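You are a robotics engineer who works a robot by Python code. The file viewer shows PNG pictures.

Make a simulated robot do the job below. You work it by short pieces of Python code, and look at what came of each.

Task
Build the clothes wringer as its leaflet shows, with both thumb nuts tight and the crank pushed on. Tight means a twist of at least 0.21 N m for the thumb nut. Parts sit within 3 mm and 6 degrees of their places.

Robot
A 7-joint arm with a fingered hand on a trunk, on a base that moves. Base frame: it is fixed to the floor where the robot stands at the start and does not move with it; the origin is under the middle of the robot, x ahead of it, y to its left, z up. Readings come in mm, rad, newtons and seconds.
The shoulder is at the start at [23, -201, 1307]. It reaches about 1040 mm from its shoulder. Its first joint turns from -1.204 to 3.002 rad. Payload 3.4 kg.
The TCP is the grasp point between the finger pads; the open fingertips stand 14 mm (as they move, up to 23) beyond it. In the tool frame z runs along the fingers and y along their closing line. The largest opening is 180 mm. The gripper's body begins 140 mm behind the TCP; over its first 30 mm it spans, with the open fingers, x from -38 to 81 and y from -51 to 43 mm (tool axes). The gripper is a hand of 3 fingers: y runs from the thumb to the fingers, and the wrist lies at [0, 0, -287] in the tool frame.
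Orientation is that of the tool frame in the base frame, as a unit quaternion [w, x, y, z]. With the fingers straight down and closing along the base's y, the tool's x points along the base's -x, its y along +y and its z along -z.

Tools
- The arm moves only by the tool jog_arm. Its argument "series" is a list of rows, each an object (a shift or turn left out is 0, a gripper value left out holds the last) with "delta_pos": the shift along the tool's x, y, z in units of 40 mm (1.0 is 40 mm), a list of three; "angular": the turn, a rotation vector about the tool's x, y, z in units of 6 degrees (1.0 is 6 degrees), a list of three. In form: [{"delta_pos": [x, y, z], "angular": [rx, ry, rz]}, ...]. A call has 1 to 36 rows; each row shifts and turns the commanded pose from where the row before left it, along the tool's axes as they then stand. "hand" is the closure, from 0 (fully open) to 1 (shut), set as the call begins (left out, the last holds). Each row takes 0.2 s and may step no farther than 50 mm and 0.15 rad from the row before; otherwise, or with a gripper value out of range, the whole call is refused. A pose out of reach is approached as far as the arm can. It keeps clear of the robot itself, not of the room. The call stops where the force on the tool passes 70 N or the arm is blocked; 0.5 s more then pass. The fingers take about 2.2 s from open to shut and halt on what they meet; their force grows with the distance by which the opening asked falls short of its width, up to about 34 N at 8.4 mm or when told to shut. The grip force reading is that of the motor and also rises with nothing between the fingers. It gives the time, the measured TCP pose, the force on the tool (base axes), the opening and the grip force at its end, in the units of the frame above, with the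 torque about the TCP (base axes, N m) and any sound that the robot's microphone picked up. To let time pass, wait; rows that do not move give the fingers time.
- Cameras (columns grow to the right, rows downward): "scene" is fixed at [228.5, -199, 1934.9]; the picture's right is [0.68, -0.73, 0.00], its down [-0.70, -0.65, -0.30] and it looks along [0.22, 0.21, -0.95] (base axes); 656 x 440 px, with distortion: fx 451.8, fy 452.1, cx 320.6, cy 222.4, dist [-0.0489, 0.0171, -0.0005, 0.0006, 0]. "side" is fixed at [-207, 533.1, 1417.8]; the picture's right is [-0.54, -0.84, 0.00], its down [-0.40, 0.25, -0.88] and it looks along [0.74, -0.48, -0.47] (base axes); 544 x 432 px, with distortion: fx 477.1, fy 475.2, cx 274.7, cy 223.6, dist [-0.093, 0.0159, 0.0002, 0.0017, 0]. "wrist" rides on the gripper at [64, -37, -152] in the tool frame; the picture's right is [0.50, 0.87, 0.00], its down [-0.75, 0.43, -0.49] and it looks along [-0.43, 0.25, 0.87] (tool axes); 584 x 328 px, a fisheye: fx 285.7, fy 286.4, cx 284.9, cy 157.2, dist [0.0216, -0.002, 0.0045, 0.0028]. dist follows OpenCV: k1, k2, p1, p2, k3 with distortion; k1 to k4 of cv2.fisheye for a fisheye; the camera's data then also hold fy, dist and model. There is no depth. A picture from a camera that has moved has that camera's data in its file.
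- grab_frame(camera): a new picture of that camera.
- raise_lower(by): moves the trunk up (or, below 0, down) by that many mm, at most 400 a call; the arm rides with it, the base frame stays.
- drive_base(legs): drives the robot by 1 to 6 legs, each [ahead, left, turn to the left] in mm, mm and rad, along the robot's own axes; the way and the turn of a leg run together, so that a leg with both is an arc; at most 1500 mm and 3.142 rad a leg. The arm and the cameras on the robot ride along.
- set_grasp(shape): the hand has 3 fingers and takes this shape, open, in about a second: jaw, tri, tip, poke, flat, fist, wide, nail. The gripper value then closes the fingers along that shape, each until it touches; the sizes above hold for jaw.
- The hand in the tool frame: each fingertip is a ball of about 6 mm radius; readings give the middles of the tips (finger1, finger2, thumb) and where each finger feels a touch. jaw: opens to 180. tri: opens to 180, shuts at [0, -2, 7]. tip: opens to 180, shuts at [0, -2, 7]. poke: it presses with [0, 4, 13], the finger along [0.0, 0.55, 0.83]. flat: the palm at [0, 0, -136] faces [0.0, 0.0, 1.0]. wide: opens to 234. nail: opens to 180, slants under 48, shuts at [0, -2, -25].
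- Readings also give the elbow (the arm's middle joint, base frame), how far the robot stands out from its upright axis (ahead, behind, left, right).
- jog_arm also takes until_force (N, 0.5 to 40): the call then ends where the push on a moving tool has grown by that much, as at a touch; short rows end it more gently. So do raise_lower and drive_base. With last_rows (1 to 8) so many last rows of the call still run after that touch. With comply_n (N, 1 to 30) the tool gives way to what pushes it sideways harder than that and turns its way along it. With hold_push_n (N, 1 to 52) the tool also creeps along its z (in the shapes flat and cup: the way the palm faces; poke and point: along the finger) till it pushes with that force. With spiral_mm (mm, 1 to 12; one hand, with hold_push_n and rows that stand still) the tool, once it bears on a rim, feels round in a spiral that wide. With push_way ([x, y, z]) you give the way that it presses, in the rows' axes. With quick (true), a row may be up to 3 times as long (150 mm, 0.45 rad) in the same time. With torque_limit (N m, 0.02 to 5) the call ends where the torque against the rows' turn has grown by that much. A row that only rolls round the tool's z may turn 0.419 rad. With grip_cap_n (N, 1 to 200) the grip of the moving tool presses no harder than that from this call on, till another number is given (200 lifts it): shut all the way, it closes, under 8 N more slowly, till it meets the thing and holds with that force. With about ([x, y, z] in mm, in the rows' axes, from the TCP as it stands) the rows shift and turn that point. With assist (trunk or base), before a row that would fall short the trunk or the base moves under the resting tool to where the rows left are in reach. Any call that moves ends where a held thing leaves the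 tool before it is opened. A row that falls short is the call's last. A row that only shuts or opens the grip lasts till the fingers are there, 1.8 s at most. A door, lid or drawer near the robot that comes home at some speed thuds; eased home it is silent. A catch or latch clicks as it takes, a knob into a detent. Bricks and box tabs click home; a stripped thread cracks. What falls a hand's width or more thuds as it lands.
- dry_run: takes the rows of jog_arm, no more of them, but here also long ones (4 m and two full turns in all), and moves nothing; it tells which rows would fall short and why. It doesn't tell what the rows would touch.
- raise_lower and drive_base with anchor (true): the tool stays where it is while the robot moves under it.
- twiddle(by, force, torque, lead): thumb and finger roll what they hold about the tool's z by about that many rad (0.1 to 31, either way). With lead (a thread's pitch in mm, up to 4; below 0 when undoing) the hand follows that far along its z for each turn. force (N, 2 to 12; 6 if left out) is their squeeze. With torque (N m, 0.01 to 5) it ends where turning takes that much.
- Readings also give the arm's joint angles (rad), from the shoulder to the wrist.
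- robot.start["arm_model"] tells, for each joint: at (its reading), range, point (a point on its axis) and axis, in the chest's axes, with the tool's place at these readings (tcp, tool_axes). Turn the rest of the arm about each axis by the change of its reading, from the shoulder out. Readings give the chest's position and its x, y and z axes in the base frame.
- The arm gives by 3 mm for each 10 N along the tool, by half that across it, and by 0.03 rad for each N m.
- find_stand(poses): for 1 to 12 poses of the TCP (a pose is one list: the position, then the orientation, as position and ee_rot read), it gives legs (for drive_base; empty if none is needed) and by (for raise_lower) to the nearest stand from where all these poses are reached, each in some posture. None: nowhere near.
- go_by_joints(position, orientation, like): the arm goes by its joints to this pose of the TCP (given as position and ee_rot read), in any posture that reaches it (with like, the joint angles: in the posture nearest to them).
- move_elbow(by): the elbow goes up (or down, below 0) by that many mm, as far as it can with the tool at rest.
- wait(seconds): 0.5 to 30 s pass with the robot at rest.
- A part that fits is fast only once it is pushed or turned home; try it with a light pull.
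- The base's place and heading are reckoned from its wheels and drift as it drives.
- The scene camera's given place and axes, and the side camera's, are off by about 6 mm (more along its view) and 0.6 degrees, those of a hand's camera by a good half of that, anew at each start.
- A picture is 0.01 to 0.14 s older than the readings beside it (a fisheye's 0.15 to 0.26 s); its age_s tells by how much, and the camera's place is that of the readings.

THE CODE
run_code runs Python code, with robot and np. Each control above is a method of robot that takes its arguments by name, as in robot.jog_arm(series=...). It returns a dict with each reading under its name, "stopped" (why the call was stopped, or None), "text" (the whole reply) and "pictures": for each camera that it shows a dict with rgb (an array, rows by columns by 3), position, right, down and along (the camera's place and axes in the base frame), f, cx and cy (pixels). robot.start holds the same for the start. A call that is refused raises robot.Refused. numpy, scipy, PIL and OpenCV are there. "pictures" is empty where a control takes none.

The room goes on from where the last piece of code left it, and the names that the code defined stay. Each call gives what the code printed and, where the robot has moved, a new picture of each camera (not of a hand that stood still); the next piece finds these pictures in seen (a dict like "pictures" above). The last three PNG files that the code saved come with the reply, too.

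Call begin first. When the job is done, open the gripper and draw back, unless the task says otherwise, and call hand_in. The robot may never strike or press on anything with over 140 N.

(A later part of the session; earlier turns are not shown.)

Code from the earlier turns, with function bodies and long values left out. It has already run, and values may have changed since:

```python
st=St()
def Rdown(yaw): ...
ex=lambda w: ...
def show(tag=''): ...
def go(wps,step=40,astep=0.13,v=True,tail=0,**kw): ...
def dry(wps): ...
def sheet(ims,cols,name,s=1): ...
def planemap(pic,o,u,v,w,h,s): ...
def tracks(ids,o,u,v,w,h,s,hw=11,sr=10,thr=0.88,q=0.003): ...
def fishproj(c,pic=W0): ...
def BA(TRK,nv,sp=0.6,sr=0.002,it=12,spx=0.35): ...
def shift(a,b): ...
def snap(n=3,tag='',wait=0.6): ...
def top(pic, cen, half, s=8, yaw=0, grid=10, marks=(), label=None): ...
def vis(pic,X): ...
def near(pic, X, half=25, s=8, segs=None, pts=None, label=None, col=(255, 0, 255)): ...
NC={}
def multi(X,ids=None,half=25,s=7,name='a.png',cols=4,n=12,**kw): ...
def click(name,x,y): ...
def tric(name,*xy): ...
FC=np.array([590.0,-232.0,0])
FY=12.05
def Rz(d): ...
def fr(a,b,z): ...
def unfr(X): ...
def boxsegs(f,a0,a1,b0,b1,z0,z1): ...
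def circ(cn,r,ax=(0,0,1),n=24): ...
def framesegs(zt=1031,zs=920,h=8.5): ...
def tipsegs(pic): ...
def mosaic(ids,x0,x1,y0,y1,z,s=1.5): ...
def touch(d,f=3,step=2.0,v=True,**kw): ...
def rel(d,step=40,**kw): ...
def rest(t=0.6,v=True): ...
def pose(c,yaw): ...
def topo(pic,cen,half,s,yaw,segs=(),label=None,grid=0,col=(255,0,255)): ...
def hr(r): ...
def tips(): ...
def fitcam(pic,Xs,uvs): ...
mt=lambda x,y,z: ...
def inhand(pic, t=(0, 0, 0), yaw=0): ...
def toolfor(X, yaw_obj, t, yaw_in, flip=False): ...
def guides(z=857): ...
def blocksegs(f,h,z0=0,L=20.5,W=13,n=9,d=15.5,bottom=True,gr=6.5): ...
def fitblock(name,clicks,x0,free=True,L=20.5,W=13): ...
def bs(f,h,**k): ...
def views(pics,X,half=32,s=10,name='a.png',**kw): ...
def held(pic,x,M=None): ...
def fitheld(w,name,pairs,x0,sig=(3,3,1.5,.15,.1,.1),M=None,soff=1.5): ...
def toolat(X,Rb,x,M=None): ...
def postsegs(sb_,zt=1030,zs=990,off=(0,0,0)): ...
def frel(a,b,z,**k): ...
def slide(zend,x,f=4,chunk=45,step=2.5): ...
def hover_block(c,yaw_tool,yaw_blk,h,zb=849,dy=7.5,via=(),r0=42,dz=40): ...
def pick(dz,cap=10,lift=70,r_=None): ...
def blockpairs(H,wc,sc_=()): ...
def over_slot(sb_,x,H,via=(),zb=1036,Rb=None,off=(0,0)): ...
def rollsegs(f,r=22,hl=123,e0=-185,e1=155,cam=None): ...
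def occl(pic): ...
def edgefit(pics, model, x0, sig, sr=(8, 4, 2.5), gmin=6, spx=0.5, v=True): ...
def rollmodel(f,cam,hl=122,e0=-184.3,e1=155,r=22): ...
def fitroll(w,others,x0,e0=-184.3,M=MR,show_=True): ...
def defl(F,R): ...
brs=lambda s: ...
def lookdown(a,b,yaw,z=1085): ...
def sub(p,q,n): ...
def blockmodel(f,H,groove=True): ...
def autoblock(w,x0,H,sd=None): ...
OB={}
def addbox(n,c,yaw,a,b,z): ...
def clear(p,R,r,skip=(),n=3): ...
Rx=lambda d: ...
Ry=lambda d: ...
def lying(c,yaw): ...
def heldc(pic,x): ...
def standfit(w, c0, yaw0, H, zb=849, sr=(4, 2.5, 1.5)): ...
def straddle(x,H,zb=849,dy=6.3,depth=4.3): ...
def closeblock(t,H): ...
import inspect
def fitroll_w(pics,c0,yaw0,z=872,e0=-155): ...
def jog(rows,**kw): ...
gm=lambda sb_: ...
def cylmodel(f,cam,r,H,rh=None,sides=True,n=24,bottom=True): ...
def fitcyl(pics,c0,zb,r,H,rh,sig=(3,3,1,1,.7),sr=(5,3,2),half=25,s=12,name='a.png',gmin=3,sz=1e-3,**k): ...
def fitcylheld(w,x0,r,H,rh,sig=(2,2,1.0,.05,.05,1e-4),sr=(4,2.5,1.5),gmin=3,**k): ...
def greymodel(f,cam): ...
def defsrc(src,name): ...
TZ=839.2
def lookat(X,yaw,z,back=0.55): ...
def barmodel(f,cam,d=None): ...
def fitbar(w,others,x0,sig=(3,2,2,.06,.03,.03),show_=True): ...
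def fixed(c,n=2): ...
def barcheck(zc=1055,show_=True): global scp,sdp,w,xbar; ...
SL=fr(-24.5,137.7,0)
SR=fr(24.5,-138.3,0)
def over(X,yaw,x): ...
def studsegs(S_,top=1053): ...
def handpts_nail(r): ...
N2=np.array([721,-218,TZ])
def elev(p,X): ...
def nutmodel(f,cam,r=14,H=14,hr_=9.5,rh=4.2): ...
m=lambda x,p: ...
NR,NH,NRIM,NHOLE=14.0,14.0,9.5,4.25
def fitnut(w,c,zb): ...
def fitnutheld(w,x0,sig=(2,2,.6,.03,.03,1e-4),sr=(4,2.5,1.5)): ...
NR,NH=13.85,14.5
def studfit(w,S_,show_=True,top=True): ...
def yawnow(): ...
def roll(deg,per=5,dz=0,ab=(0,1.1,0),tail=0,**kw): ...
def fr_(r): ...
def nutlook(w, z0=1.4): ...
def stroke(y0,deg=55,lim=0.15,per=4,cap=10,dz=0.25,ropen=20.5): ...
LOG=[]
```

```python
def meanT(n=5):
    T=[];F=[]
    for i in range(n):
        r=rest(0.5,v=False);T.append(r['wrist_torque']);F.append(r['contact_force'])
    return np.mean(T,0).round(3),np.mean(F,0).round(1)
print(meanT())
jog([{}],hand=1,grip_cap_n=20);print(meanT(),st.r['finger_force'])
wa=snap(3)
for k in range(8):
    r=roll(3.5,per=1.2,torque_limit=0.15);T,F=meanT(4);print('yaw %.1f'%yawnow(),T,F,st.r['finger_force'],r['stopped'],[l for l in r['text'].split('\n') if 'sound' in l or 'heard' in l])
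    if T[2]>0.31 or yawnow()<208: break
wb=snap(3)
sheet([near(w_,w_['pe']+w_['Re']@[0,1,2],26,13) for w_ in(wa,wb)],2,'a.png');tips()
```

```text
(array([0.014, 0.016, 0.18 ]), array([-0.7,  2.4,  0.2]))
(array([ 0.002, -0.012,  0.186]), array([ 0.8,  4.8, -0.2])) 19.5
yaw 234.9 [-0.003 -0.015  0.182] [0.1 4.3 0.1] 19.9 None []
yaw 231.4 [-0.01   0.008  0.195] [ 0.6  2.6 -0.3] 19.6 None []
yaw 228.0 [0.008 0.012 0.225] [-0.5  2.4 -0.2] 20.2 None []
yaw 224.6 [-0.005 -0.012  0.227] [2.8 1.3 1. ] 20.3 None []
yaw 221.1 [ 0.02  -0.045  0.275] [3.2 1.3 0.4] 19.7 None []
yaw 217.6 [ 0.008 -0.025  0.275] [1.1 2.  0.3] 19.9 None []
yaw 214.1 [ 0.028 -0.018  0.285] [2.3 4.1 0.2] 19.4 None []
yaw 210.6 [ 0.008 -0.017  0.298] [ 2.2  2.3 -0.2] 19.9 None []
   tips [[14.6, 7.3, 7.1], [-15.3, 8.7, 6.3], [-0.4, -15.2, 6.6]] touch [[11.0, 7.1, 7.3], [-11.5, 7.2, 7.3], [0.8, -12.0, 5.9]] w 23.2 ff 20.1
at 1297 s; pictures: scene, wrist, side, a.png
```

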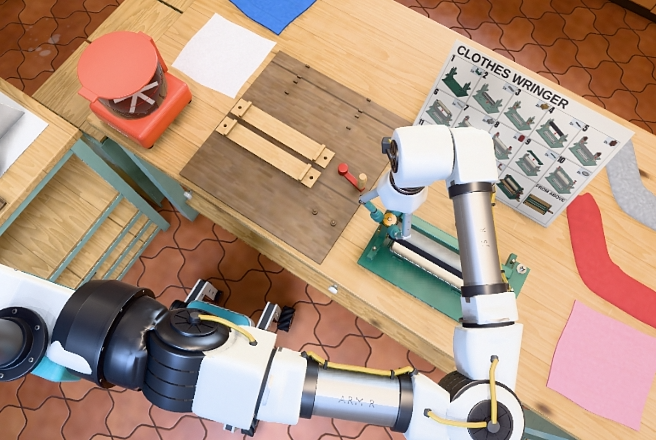

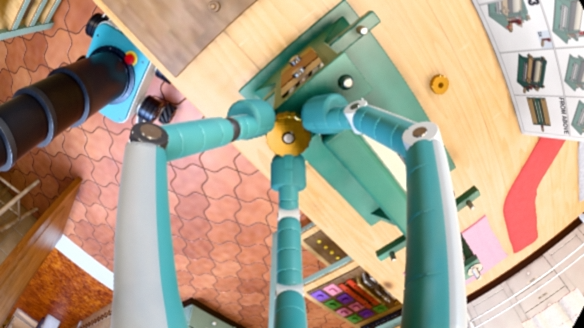

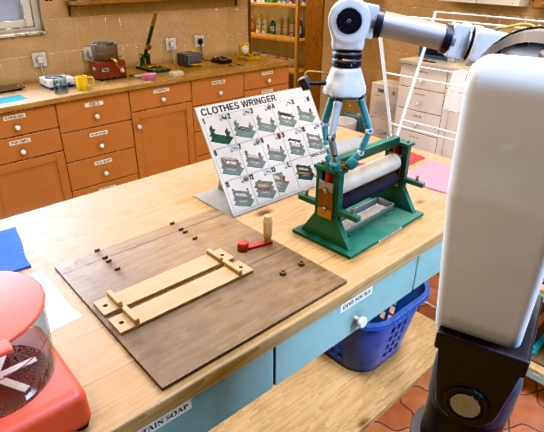

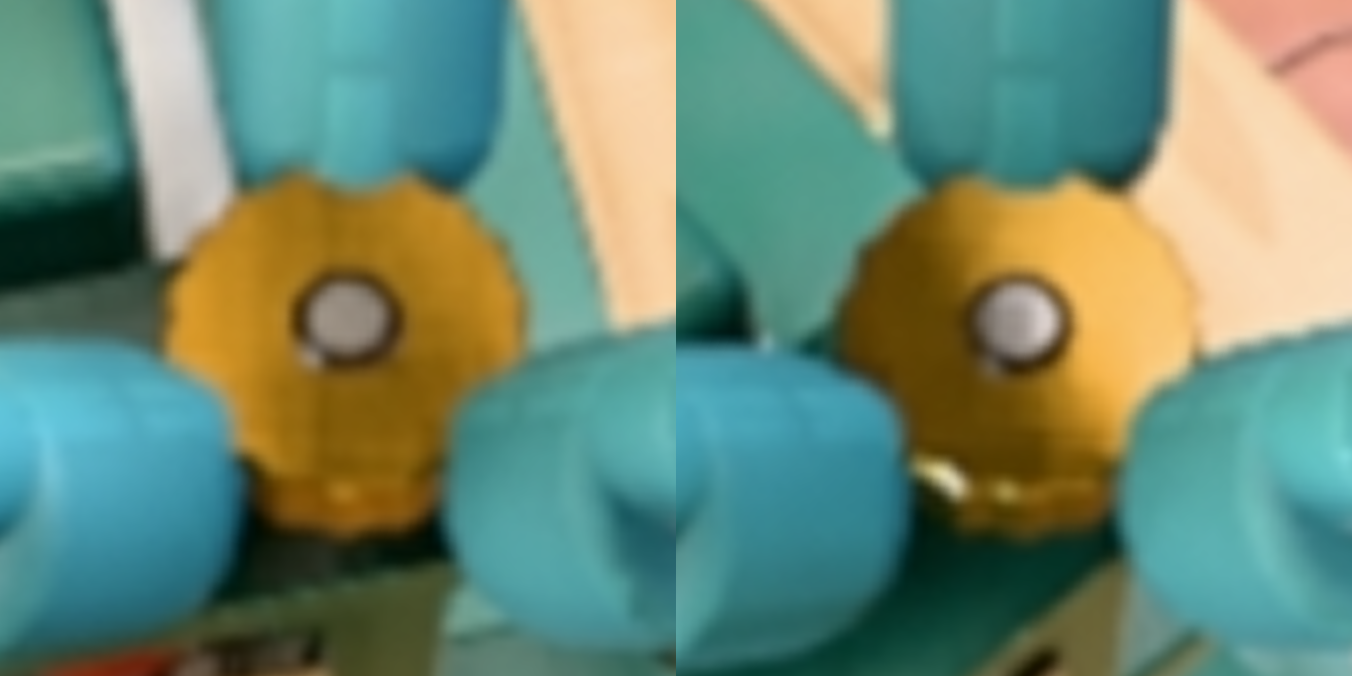

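```python
r=roll(3,per=1.0,torque_limit=0.15);print(yawnow(),meanT(6))
jog([{}],hand=hr(23));print(meanT(4))
rel([0,0,30],step=6,until_force=4);w=snap(4)
sheet([near(p_,SL+[0,0,1046],28,12) for p_ in(w,fixed('side',6))],2,'a.png')
```

```text
207.59002738600452 (array([ 0.018, -0.018,  0.312]), array([ 2. ,  1.7, -0. ]))
(array([ 0.007, -0.002,  0.018]), array([-0.2, -0.4, -0. ]))
 t 1305.9 est [ 537.2 -101.4 1084.9] read [537.6, -99.9, 1085.5] F [-0.3, 0.5, 0.8] T [0.0, -0.01, 0.0] w 35.2 ff 0.1
at 1306 s; pictures: scene, wrist, side, a.png
```

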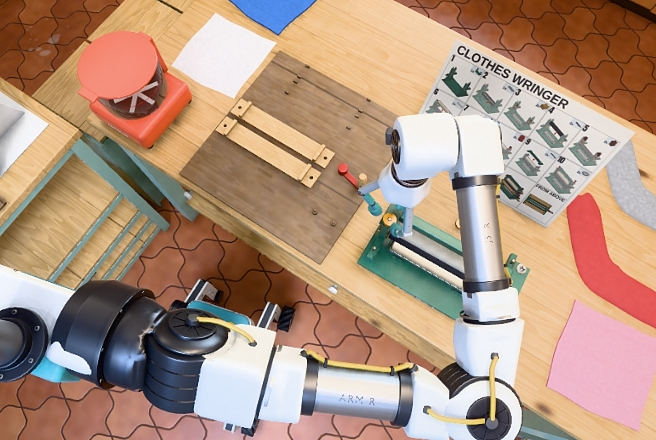

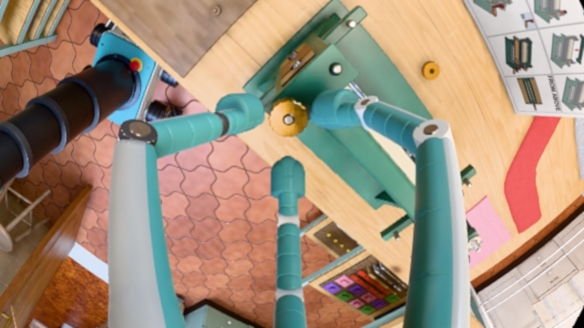

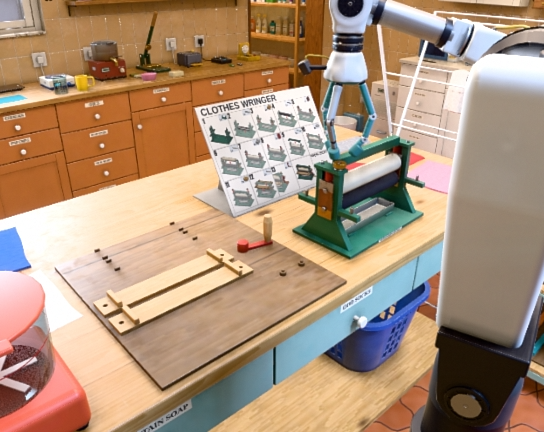

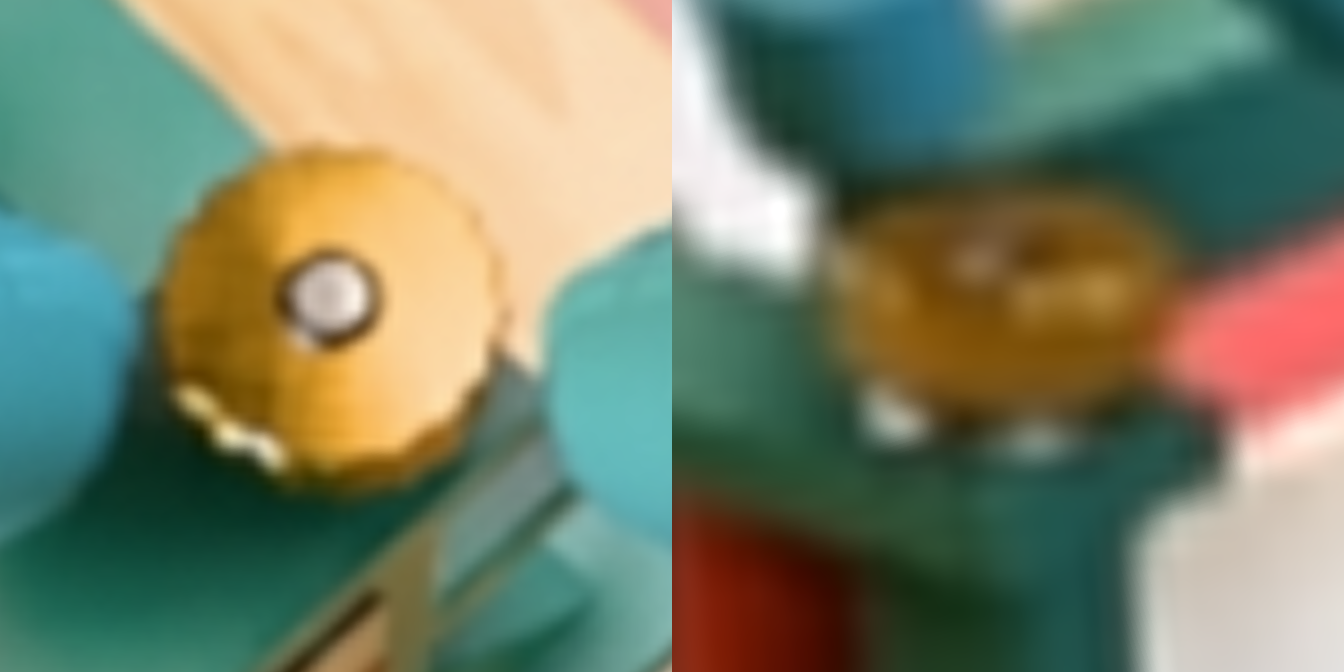

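```python
OB['rollers']=(np.array([FC[0],FC[1],0.]),Rz(FY),np.array([-22,-123,915.]),np.array([22,123,1005.]))
for yw in(166,186,202,226): print(yw,min([clear(N2+[0,0,z],Rdown(yw),26,skip=('table',),n=1)[0]+(z,) for z in range(16,280,8)]))
R=Rdown(202)
wps=[(st.pe+[0,0,40],None),(N2+[0,0,280],R),(N2+[0,0,45],R)]
t=dry(wps+[(N2+[0,0,16],R)]).split('\n')[0];print(t)
if 'every' in t:
    go(wps,step=30,hand=hr(26));w=snap(4);tt=fitnut(w,N2,TZ)
```

```text
166 (11.0, 'plate', 32, 16)
186 (13.3, 'plate', 33, 16)
202 (17.5, 'plate', 33, 16)
226 (23.6, 'plate', 63, 16)
every row is in reach
 t 1310.6 est [ 720.2 -218.9  884.1] read [719.8, -219.4, 884.1] F [-0.2, 0.5, 0.0] T [0.04, -0.02, 0.0] w 40.6 ff 0.1 
n [34] med px 0.23
[ 720.78 -218.32   -0.16] in tool [ 0.86 -0.32 45.02]
at 1311 s; pictures: scene, wrist, side, a.png
```

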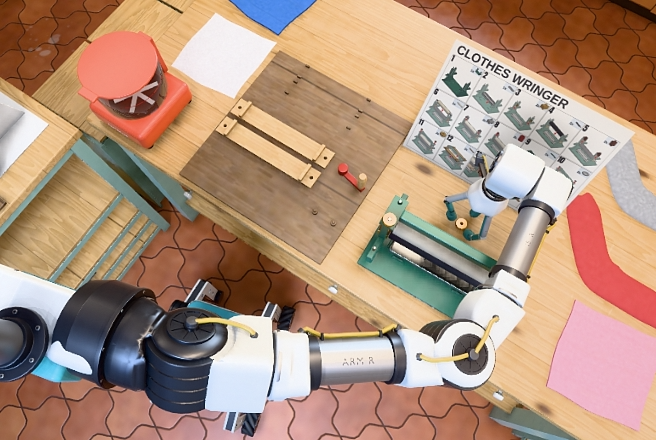

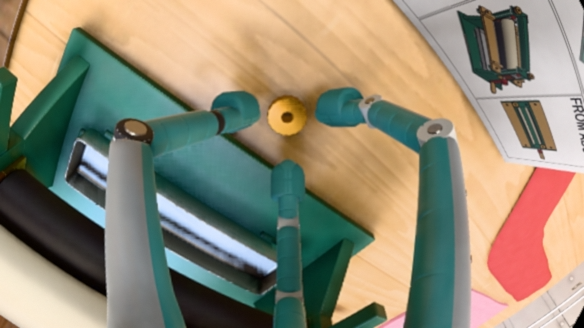

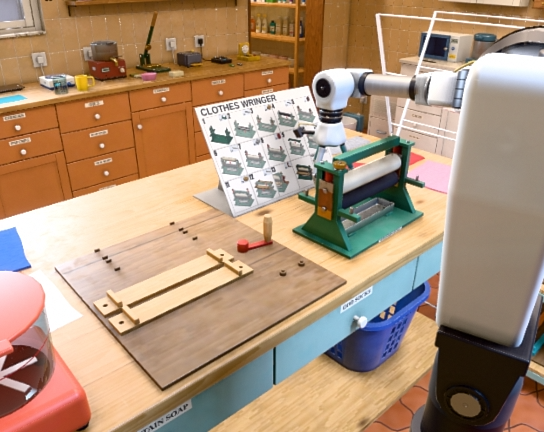

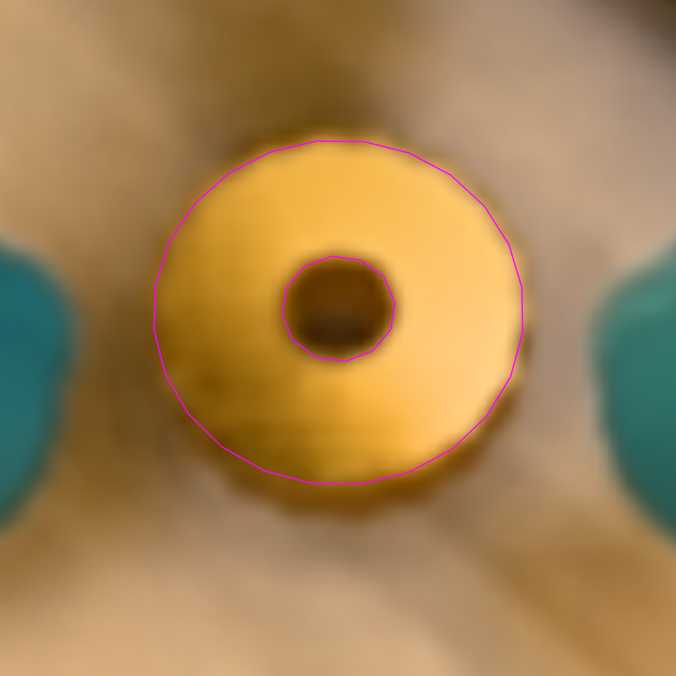

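```python
N2=np.array([720.8,-218.3,TZ])
go([(N2+[0,0,21],R)],step=6,until_force=3,hand=hr(24),v=False)
r=touch([0,0,-8],2.5,0.6);tips()
rel([0,0,1.3],step=1.5);w=snap(3)
tt=fitnut(w,N2,TZ)
rel(st.Re@[tt[0],tt[1]-0.5,0],v=False)
jog([{}],hand=1,grip_cap_n=10);rest(0.8,v=False);show();tips()
rel([0,0,10],step=4,v=False);rel([0,0,50],step=20,v=False);tips()
w=snap(4)
xin=fitnutheld(w,[0,1,15.9,0,0,0],sig=(2,2,.1,.01,.01,1e-4));g=held(w,xin)
sheet([near(p,g(0,0,7),25,13,segs=nutmodel(g,p['position'],NR,NH,NRIM,NHOLE)+[circ(g(0,0,2.8),NHOLE)]) for p in(w,)],1,'b.png')
```

```text
touch t 1315.8 est [ 720.  -218.6  854.6] read [719.7, -218.6, 854.6] F [-0.1, -0.2, 0.8] T [0.01, 0.01, 0.01] w 37.0 ff 0.3 STOP:stopped in row 13: the force on the tool changed by as much as was asked; the commanded pose now lies on the row's line, as far along as the tool got
    > touch: [[22.0, 11.0, 15.0], -, -]
   tips [[21.0, 12.4, 7.4], [-20.8, 12.6, 7.5], [0.1, -26.1, 7.3]] touch [[22.0, 11.0, 15.0], None, None] w 37.0 ff 0.3
 t 1317.4 est [ 720.  -218.6  855.9] read [720.0, -219.0, 854.4] F [-0.7, -0.7, -0.4] T [-0.02, 0.01, -0.02] w 37.6 ff 0.0 
n [34] med px 0.24
[ 720.24 -218.46   -0.07] in tool [ 0.02 -0.45 15.71]
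 t 1320.6 est [ 720.3 -218.   854.7] read [720.9, -217.8, 854.3] F [0.2, -0.5, -0.4] T [0.0, 0.03, -0.02] w 23.6 ff 7.5 
    > touch: [[11.1, 7.7, 7.2], [-11.7, 8.6, 7.2], [-1.2, -12.3, 6.6]]
   tips [[15.2, 8.0, 7.0], [-15.9, 9.2, 7.3], [-1.0, -15.5, 6.4]] touch [[11.1, 7.7, 7.2], [-11.7, 8.6, 7.2], [-1.2, -12.3, 6.6]] w 23.6 ff 7.5
   tips [[14.0, 10.5, 7.3], [-15.9, 9.2, 7.3], [-0.1, -15.7, 6.9]] touch [[11.2, 8.1, 7.3], [-13.5, 6.8, 6.8], [-0.9, -12.0, 6.5]] w 23.4 ff 7.4
n [24] med px 0.03
t [-1.45  2.16 15.9 ] deg [ 0.1  0.  -0. ]
at 1323 s; pictures: scene, wrist, side, a.png, b.png
```

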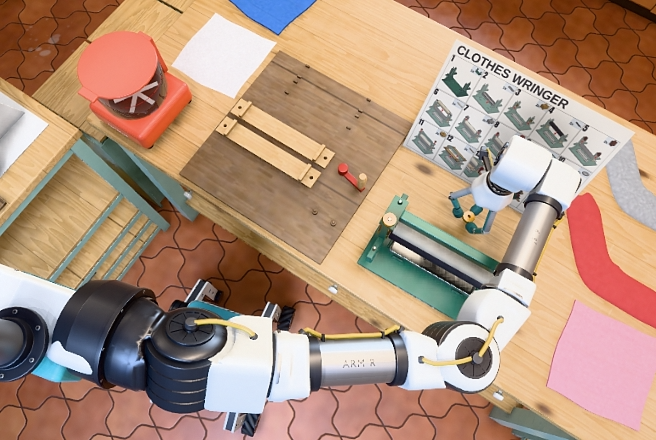

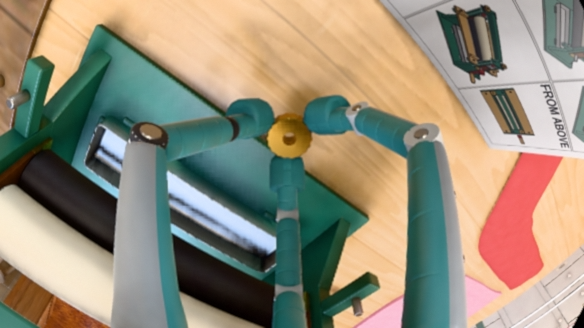

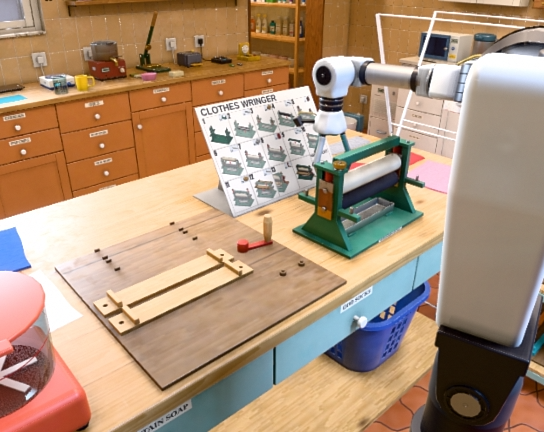

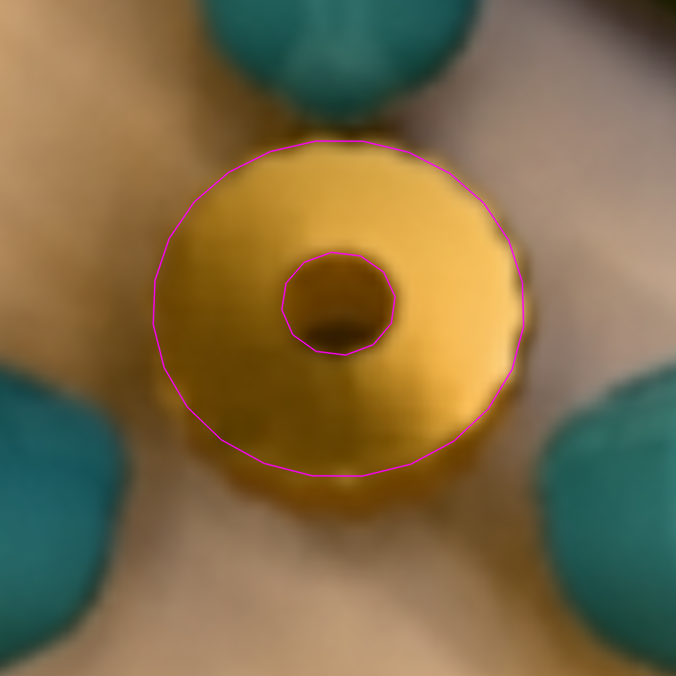

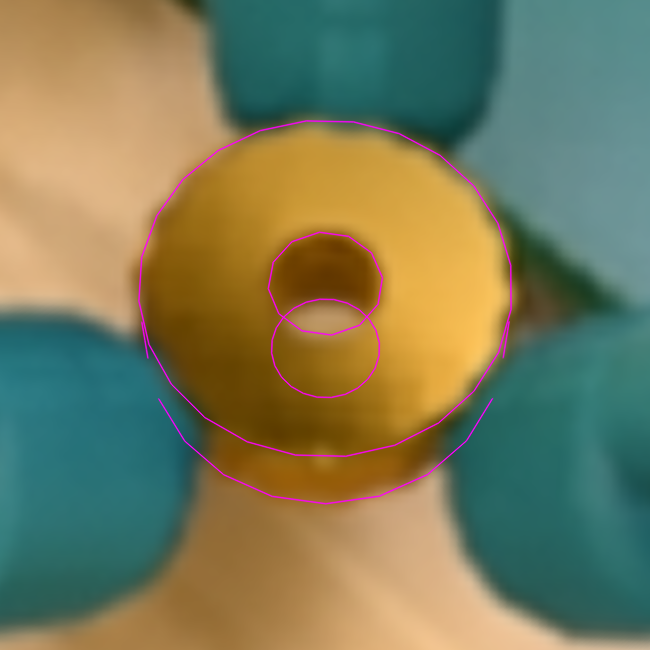

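```python
xin=fitnutheld(w,[-1.1,1.9,15.2,0,0,0],sig=(2,2,.05,.01,.01,1e-4));xin[3:]=0
p,R=over(SR+[0,0,1090],202,xin)
go([(st.pe+[0,0,200],None),(p+[0,0,10],R),(p,R)],step=30,astep=0.08);tips()
w=snap(5);xin=fitnutheld(w,xin,sig=(2,2,.05,.01,.01,1e-4));xin[3:]=0;g=held(w,xin)
xst,sg=studfit(w,SR)
views([w],SR+[0,0,1070],half=32,s=14,segs=nutmodel(g,w['position'],NR,NH,NRIM,NHOLE)+sg);print(SR)
```

```text
n [23] med px 0.02
t [-1.23  1.99 15.2 ] deg [0.1 0.  0. ]
 t 1326.7 est [ 643.3 -360.1 1106. ] read [643.2, -360.6, 1106.9] F [0.1, -0.1, -0.9] T [0.02, 0.0, -0.01] w 23.3 ff 7.4 
    > touch: [[11.4, 8.2, 6.8], [-12.1, 7.9, 6.5], [-1.6, -11.6, 6.9]]
   tips [[15.1, 9.3, 6.9], [-16.4, 9.8, 6.9], [-0.1, -15.7, 6.9]] touch [[11.4, 8.2, 6.8], [-12.1, 7.9, 6.5], [-1.6, -11.6, 6.9]] w 23.3 ff 7.4
n [23] med px 0.31
t [-0.94  1.9  15.2 ] deg [-0.  0.  0.]
n [32] med px 0.21
stud [ 643.56 -360.64   -0.04    0.18   -0.33]
[ 642.832 -362.138    0.   ]
at 1327 s; pictures: scene, wrist, side, a.png
```

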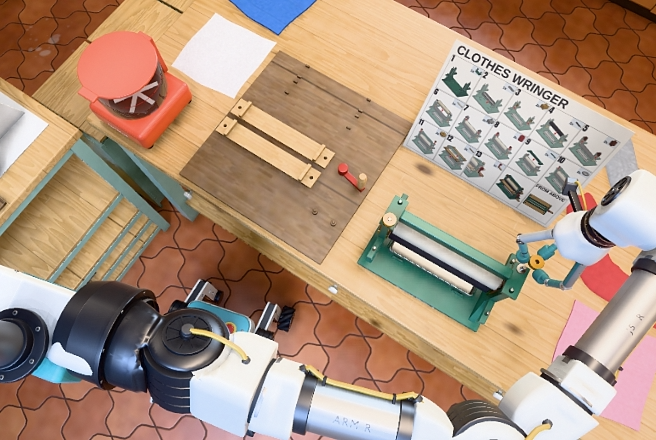

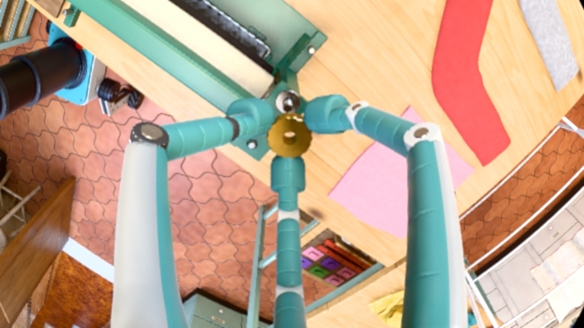

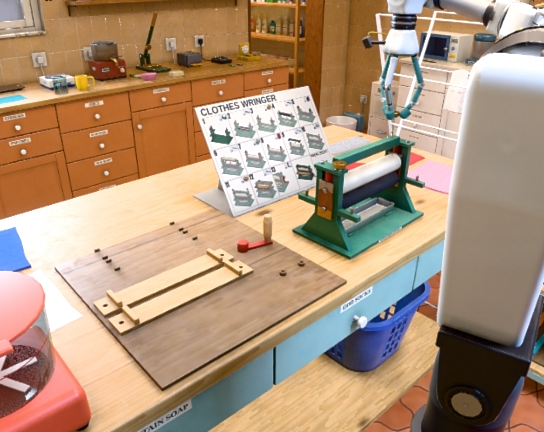

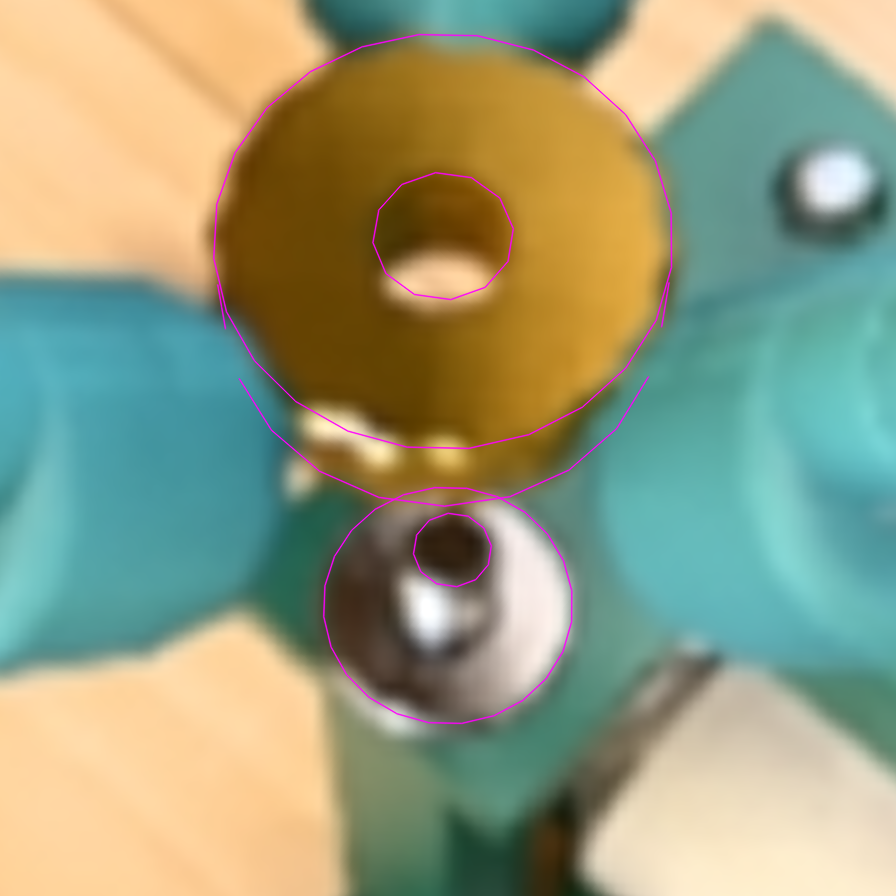

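```python
rdir=NC['a.png'][0][2];updir=np.cross([0,0,1.],rdir)
xin[:2]=[-0.75,1.6]
SRx=np.array([643.2,-361.0,0])
cur=st.pe+st.Re@xin[:3]
rel(SRx+[0,0,1072]-cur,step=6,v=False)
w=snap(4);g=held(w,xin);xst,sg=studfit(w,SRx,top=False);print(g(0,0,0));wA,sgA,gA=w,sg,g
rel([0,0,-13],step=4,until_force=3)
w=snap(4);g=held(w,xin);print(g(0,0,0));xst,sg=studfit(w,SRx,top=False)
sheet([near(w_,SR+[0,0,1060],28,13,segs=nutmodel(g_,w_['position'],NR,NH,NRIM,NHOLE)+s_) for w_,g_,s_ in((wA,gA,sgA),(w,g,sg))],2,'a.png')
```

```text
n [14] med px 0.22
stud [ 643.95 -361.73    0.02    0.03   -0.03]
[ 642.527 -361.095 1071.655]
 t 1330.5 est [ 642.7 -359.4 1074.3] read [643.0, -359.6, 1075.5] F [-0.5, 0.8, 0.4] T [0.05, -0.02, 0.04] w 23.3 ff 6.8 
    > touch: [[10.9, 7.7, 7.0], [-11.5, 6.8, 6.7], [-0.5, -12.0, 7.3]]
[ 642.644 -361.149 1059.081]
n [13] med px 0.13
stud [ 643.11 -362.11    0.01   -0.     -0.04]
at 1331 s; pictures: scene, wrist, side, a.png
```

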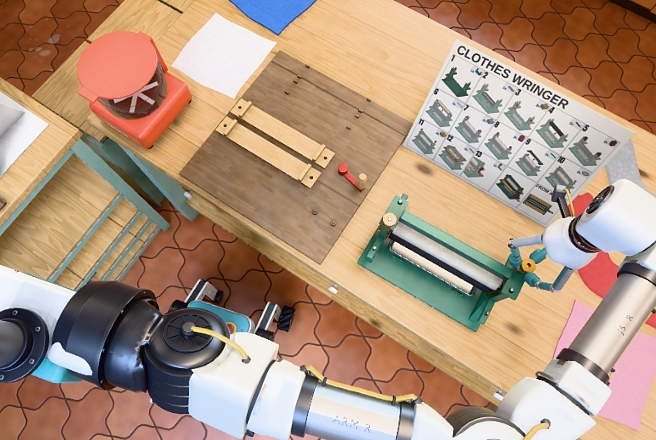

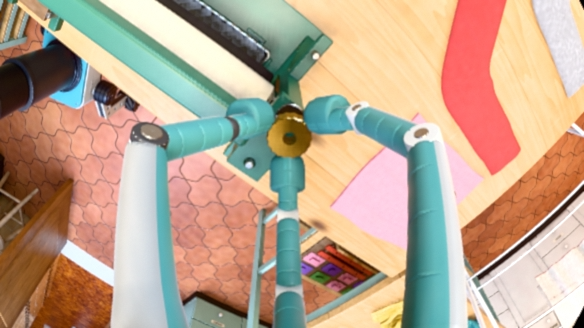

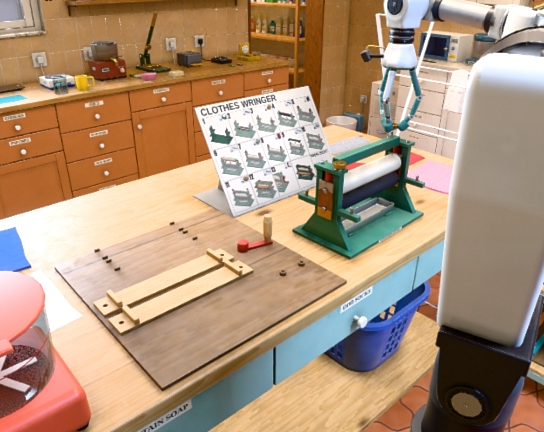

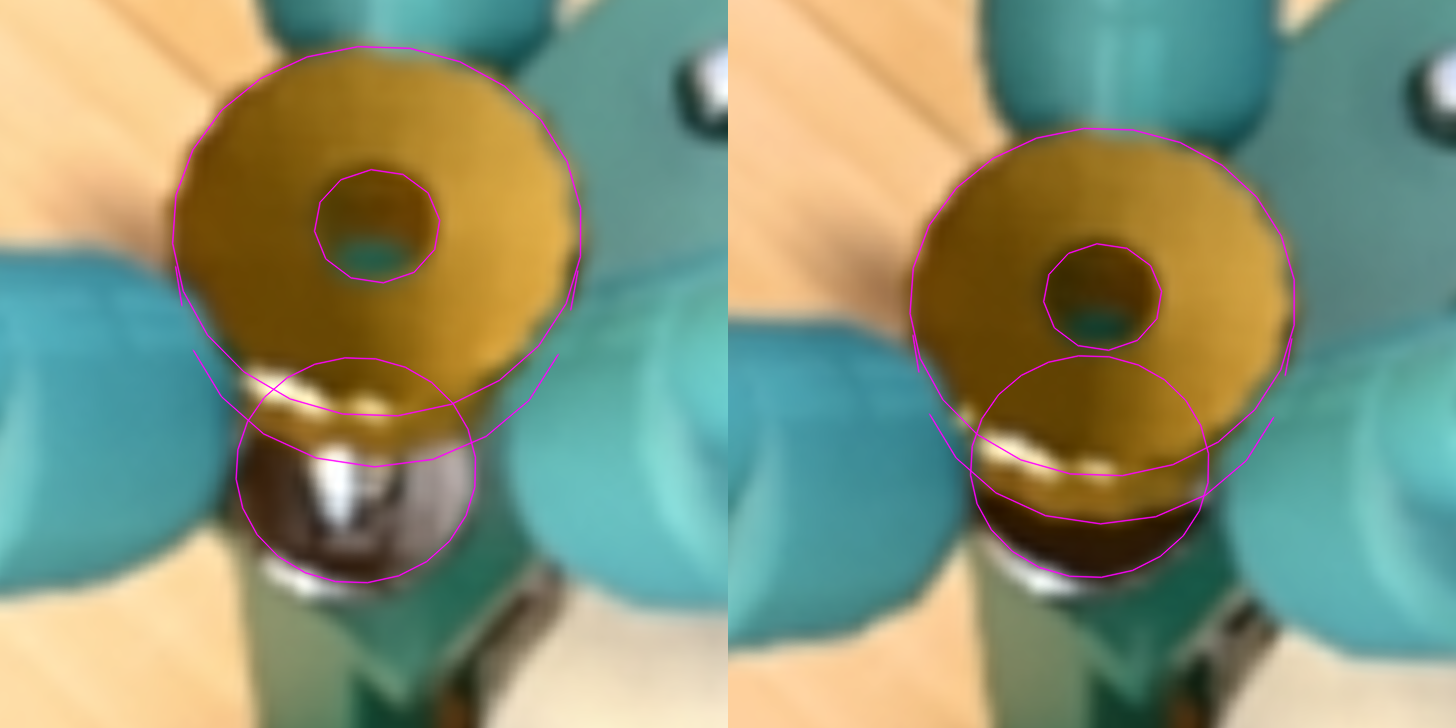

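```python
rel(-0.6*rdir,v=False)
r=touch([0,0,-11],2.6,0.5);print(st.pe+st.Re@xin[:3])
if not r['stopped']: r=touch([0,0,-7],2.6,0.4);print(st.pe+st.Re@xin[:3])
rest();tips()
w2=snap(4);x2=fitnutheld(w2,xin,sig=(2,2,.05,.03,.03,1e-4));g2=held(w2,x2)
sheet([near(w2,SR+[0,0,1060],28,12,segs=nutmodel(g2,w2['position'],NR,NH,NRIM,NHOLE)),near(fixed('side',5),SR+[0,0,1055],28,12)],2,'a.png')
```

```text
touch t 1336.1 est [ 643.4 -359.8 1063.3] read [643.9, -359.9, 1063.2] F [-0.9, 0.0, 0.5] T [0.03, 0.05, 0.01] w 23.3 ff 7.3 
    > touch: [[11.0, 8.0, 7.0], [-11.8, 6.8, 6.3], [-0.8, -11.9, 7.1]]
[ 643.284 -361.543 1048.064]
touch t 1339.8 est [ 642.7 -360.3 1059.2] read [642.0, -360.8, 1059.2] F [0.8, -1.1, -0.4] T [-0.04, 0.01, -0.05] w 22.2 ff 9.4 STOP:stopped in row 16: the force on the tool changed by as much as was asked; the commanded pose now lies on the row's line, as far along as the tool got
    > touch: [[11.4, 8.4, 7.3], [-13.2, 7.5, 7.0], [-1.0, -10.5, 7.6]]
[ 642.589 -362.056 1043.999]
rest t 1340.4 est [ 642.7 -360.3 1059.2] read [642.0, -360.8, 1059.2] F [0.0, -1.8, -0.6] T [0.05, -0.03, 0.03] w 23.0 ff 9.6 
    > touch: [[10.6, 9.2, 7.0], [-13.0, 8.1, 6.9], [-1.1, -11.3, 7.5]]
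   tips [[15.3, 9.7, 7.0], [-15.8, 9.5, 6.7], [0.2, -14.7, 7.9]] touch [[10.6, 9.2, 7.0], [-13.0, 8.1, 6.9], [-1.1, -11.3, 7.5]] w 23.0 ff 9.6
n [20] med px 0.19
t [-0.97  2.54 15.2 ] deg [0.7 0.  0. ]
at 1341 s; pictures: scene, wrist, side, a.png
```

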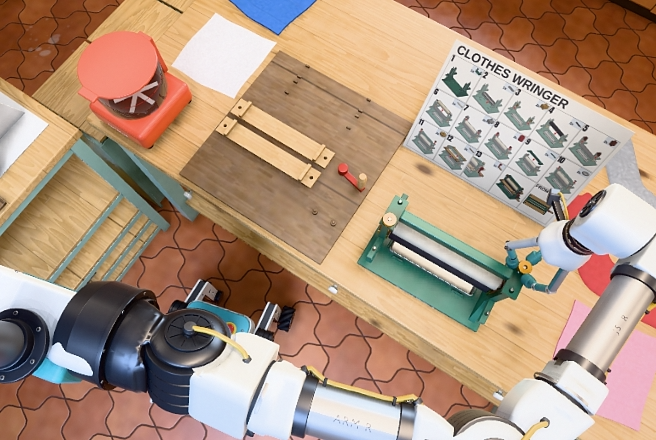

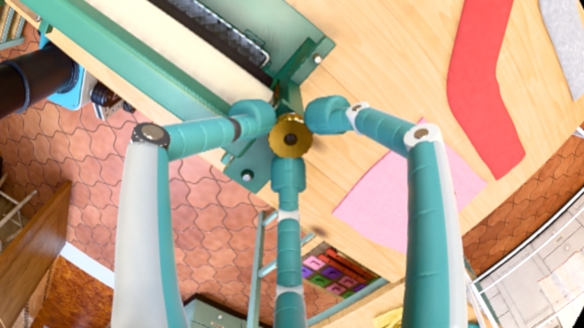

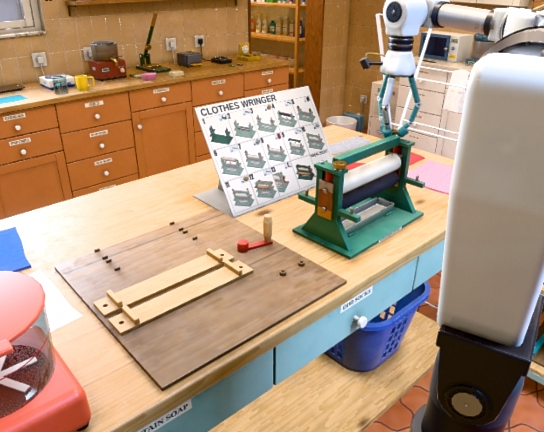

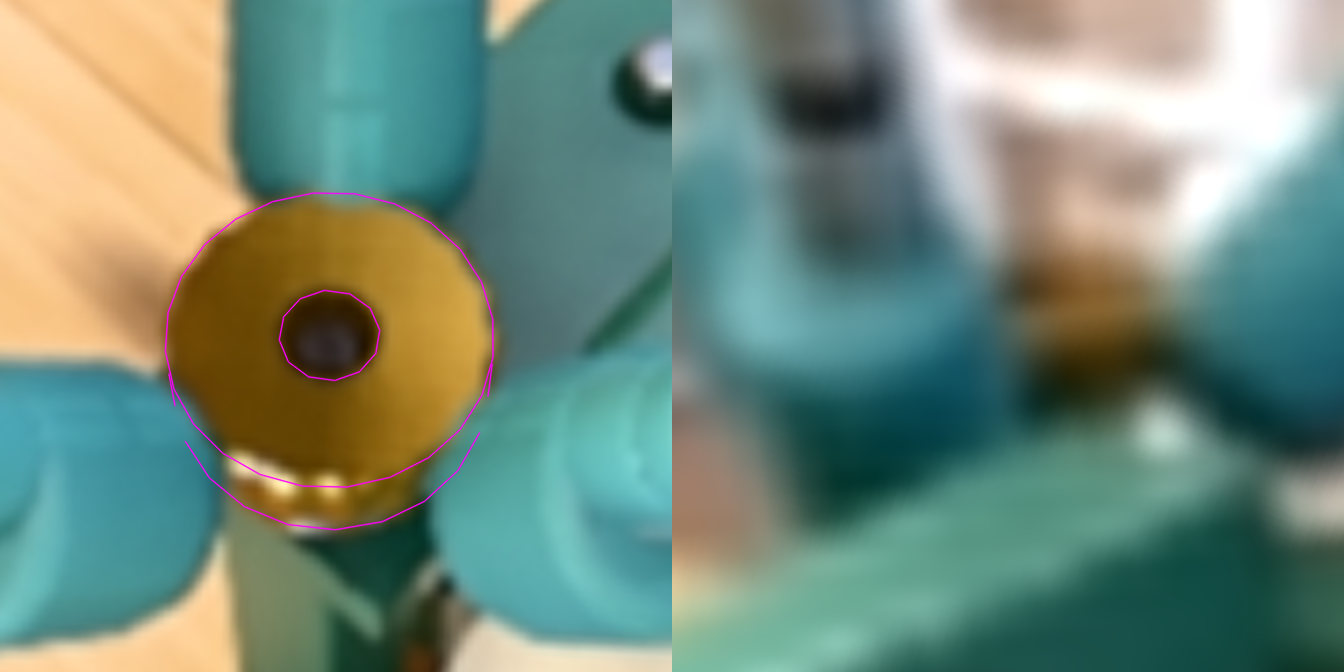

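```python
rel([0,-0.6,-0.8],v=False)
r=roll(55,per=3,dz=0.3,ab=(-0.8,1.6,0),torque_limit=0.15);print(yawnow(),fr_(r),r['stopped'])
def stroke(y0,ztop,deg=55,lim=0.15,per=5,cap=10,dz=0.15,ropen=20.5):
    jog([{}],hand=hr(ropen))
    roll(-(y0-yawnow()),per=12)
    w=snap(2,wait=0.5);nutlook.d=ztop-1053;x=nutlook(w,z0=st.pe[2]-ztop);LOG.append((w,nutlook.segs))
    d=np.array([x[0]-0.0,x[1]-1.1,0]);q=st.pe+st.Re@np.clip(0.7*d,-1.5,1.5);q[2]=max(1054.6,ztop+1.8)
    go([(q,Rdown(y0))],v=False,astep=0.02)
    r=jog([{}],hand=1,grip_cap_n=cap);f0=r['contact_force']
    r=roll(deg,per=per,dz=dz,torque_limit=lim)
    print('nut',x.round(2),'F0',f0,'| yaw %.0f z %.1f'%(yawnow(),st.pe[2]),fr_(r),'STOP' if r['stopped'] else '',[l for l in r['text'].split('\n') if 'sound' in l or 'heard' in l])
    return r
LOG=[];ks=0
if not r['stopped']:
    for k in range(10):
        r=stroke(202,1056.5-0.155*ks);ks+=1
        if r['stopped']: print(r['text']);break
print(st.r['elbow'])
sheet([near(w_,w_['pe']+w_['Re']@[0,1,2],20,8,segs=s_) for w_,s_ in LOG],5,'a.png')
```

```text
147.04360896465502 F [1.5, -1.1, -0.1] T [-0.02, -0.02, 0.01] ff 7.4 w 24.5 None
nut [-0.3   1.42  1.38  3.22] F0 [-0.6, 1.2, 0.9] | yaw 147 z 1058.3 F [-2.6, -0.1, 0.0] T [0.04, 0.02, 0.01] ff 7.3 w 23.3  []
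nut [-1.22  1.94  1.78  3.6 ] F0 [-1.0, -0.1, 0.6] | yaw 147 z 1057.9 F [-0.5, 2.6, 0.0] T [0.01, 0.0, 0.03] ff 9.8 w 23.4  []
nut [ 0.71 -0.23  2.17  3.26] F0 [-1.5, -1.7, -0.5] | yaw 147 z 1057.8 F [-1.8, -2.3, -0.2] T [-0.05, 0.04, -0.01] ff 10.0 w 24.5  []
nut [0.28 0.18 1.84 3.09] F0 [0.2, -1.6, -0.2] | yaw 147 z 1057.5 F [-3.4, -1.5, 0.5] T [-0.01, 0.01, 0.03] ff 10.5 w 26.0  []
nut [-0.07  1.12  1.76  3.08] F0 [0.4, -1.5, 0.7] | yaw 147 z 1057.9 F [2.4, -1.7, -0.1] T [-0.01, -0.01, 0.02] ff 10.1 w 24.6  []
nut [-0.34  2.79  2.48  3.34] F0 [-0.4, 0.1, 1.1] | yaw 147 z 1057.9 F [1.8, 0.1, -0.3] T [-0.03, -0.01, 0.03] ff 9.6 w 23.6  []
nut [-0.04  1.18  1.71  2.47] F0 [-0.6, 0.8, 0.5] | yaw 147 z 1057.0 F [-3.6, 0.4, -0.3] T [-0.03, 0.05, 0.01] ff 9.9 w 23.4  []
nut [-0.07  0.52  1.94  2.88] F0 [-0.3, -0.4, -0.4] | yaw 147 z 1056.7 F [-0.2, 3.1, 0.2] T [0.02, 0.01, -0.02] ff 9.6 w 23.1  []
nut [0.34 1.3  1.75 2.85] F0 [-0.4, -2.3, 1.7] | yaw 147 z 1057.3 F [-3.7, -1.6, -0.2] T [-0.01, 0.07, 0.01] ff 10.3 w 24.8  []
nut [-0.21  1.43  2.59  2.86] F0 [0.1, 0.1, -0.3] | yaw 147 z 1056.7 F [1.8, 0.3, 0.0] T [-0.02, 0.01, 0.04] ff 7.0 w 24.3  []
[283.5, -401.4, 1341.3]
at 1423 s; pictures: scene, wrist, side, a.png
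```

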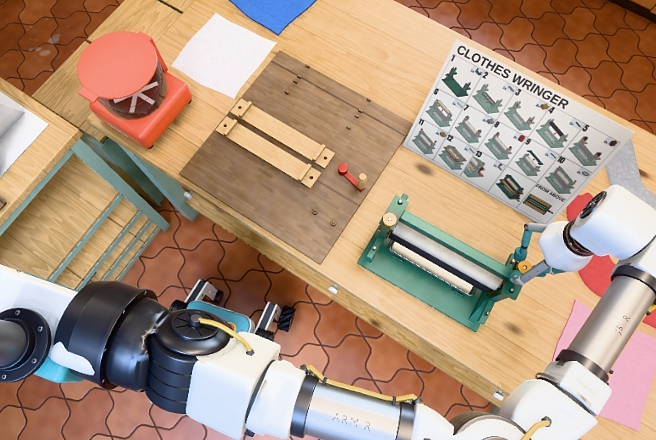

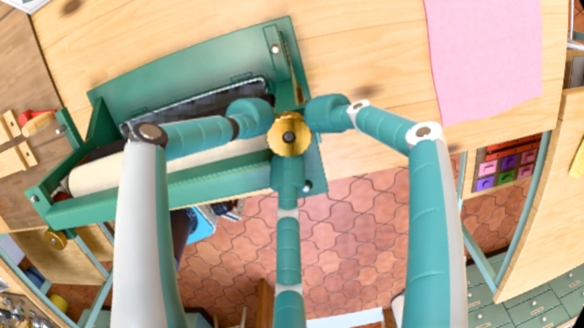

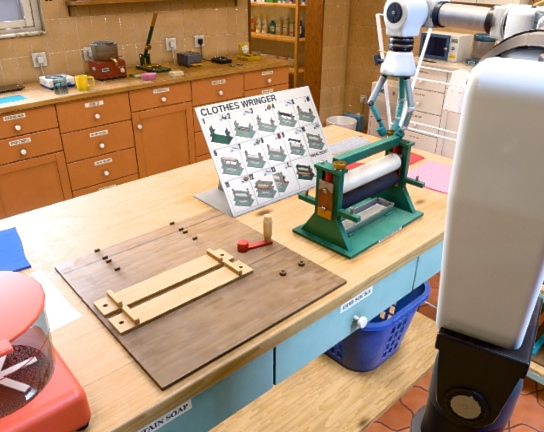

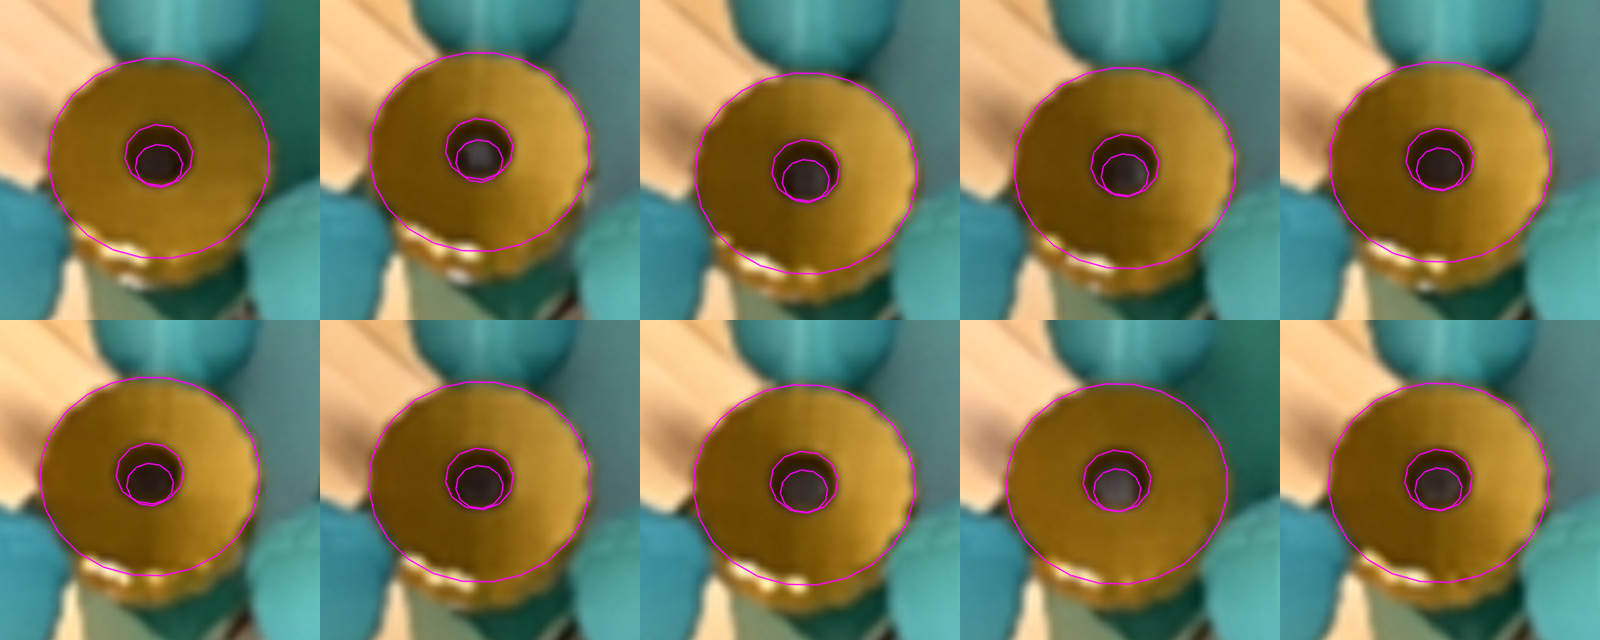

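```python
LOG=[]
for k in range(10):
    r=stroke(202,1056.5-0.155*ks);ks+=1
    if r['stopped']: print(r['text']);break
print(st.r['elbow'])
sheet([near(w_,w_['pe']+w_['Re']@[0,1,2],20,8) for w_,s_ in LOG],5,'a.png')
```

```text
nut [-0.91  0.82  1.63  2.06] F0 [-0.4, 0.7, 0.2] | yaw 147 z 1057.1 F [0.6, 0.1, 0.9] T [-0.02, 0.01, 0.0] ff 10.1 w 24.7  []
nut [0.24 1.49 2.15 2.8 ] F0 [-1.7, -1.1, 0.7] | yaw 147 z 1056.3 F [-3.3, 0.9, 1.2] T [0.0, 0.0, 0.05] ff 10.5 w 25.0  []
nut [0.07 1.1  1.71 1.93] F0 [-0.7, -0.5, -0.1] | yaw 147 z 1056.6 F [-0.6, -1.4, -0.5] T [-0.02, 0.0, -0.03] ff 7.0 w 26.1  []
nut [0.15 0.95 2.48 1.78] F0 [0.6, -1.0, 0.0] | yaw 147 z 1055.6 F [-4.7, -1.3, 0.1] T [-0.01, 0.03, 0.04] ff 9.7 w 26.8  []
nut [0.02 1.31 1.26 1.53] F0 [-1.8, -0.5, 0.6] | yaw 147 z 1056.1 F [-3.2, 1.1, -0.2] T [0.0, -0.01, 0.03] ff 10.1 w 26.4  []
nut [-0.21  0.98  2.15  1.05] F0 [-1.9, -0.3, 0.0] | yaw 147 z 1056.2 F [-2.3, 1.3, 0.3] T [0.0, 0.02, 0.03] ff 9.8 w 26.5  []
nut [-0.24  0.79  2.58  1.38] F0 [-1.0, -2.0, 1.2] | yaw 147 z 1055.4 F [-1.2, 1.7, -0.6] T [0.02, 0.01, 0.03] ff 10.0 w 27.2  []
nut [0.57 1.46 1.59 1.21] F0 [-1.2, -1.7, 0.0] | yaw 147 z 1055.6 F [-2.5, 0.9, -0.1] T [-0.01, 0.07, 0.02] ff 9.9 w 26.4  []
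nut [-0.58  1.11  1.93  1.42] F0 [-1.7, -1.5, 0.4] | yaw 147 z 1055.4 F [-1.9, 1.8, 1.4] T [0.0, 0.05, -0.02] ff 9.6 w 25.7  []
nut [0.85 0.9  1.31 1.1 ] F0 [0.5, -2.8, -1.1] | yaw 147 z 1055.0 F [-3.2, -4.4, -0.2] T [-0.04, 0.07, 0.02] ff 10.3 w 26.9  []
[282.2, -403.6, 1344.5]
at 1495 s; pictures: scene, wrist, side, a.png
```

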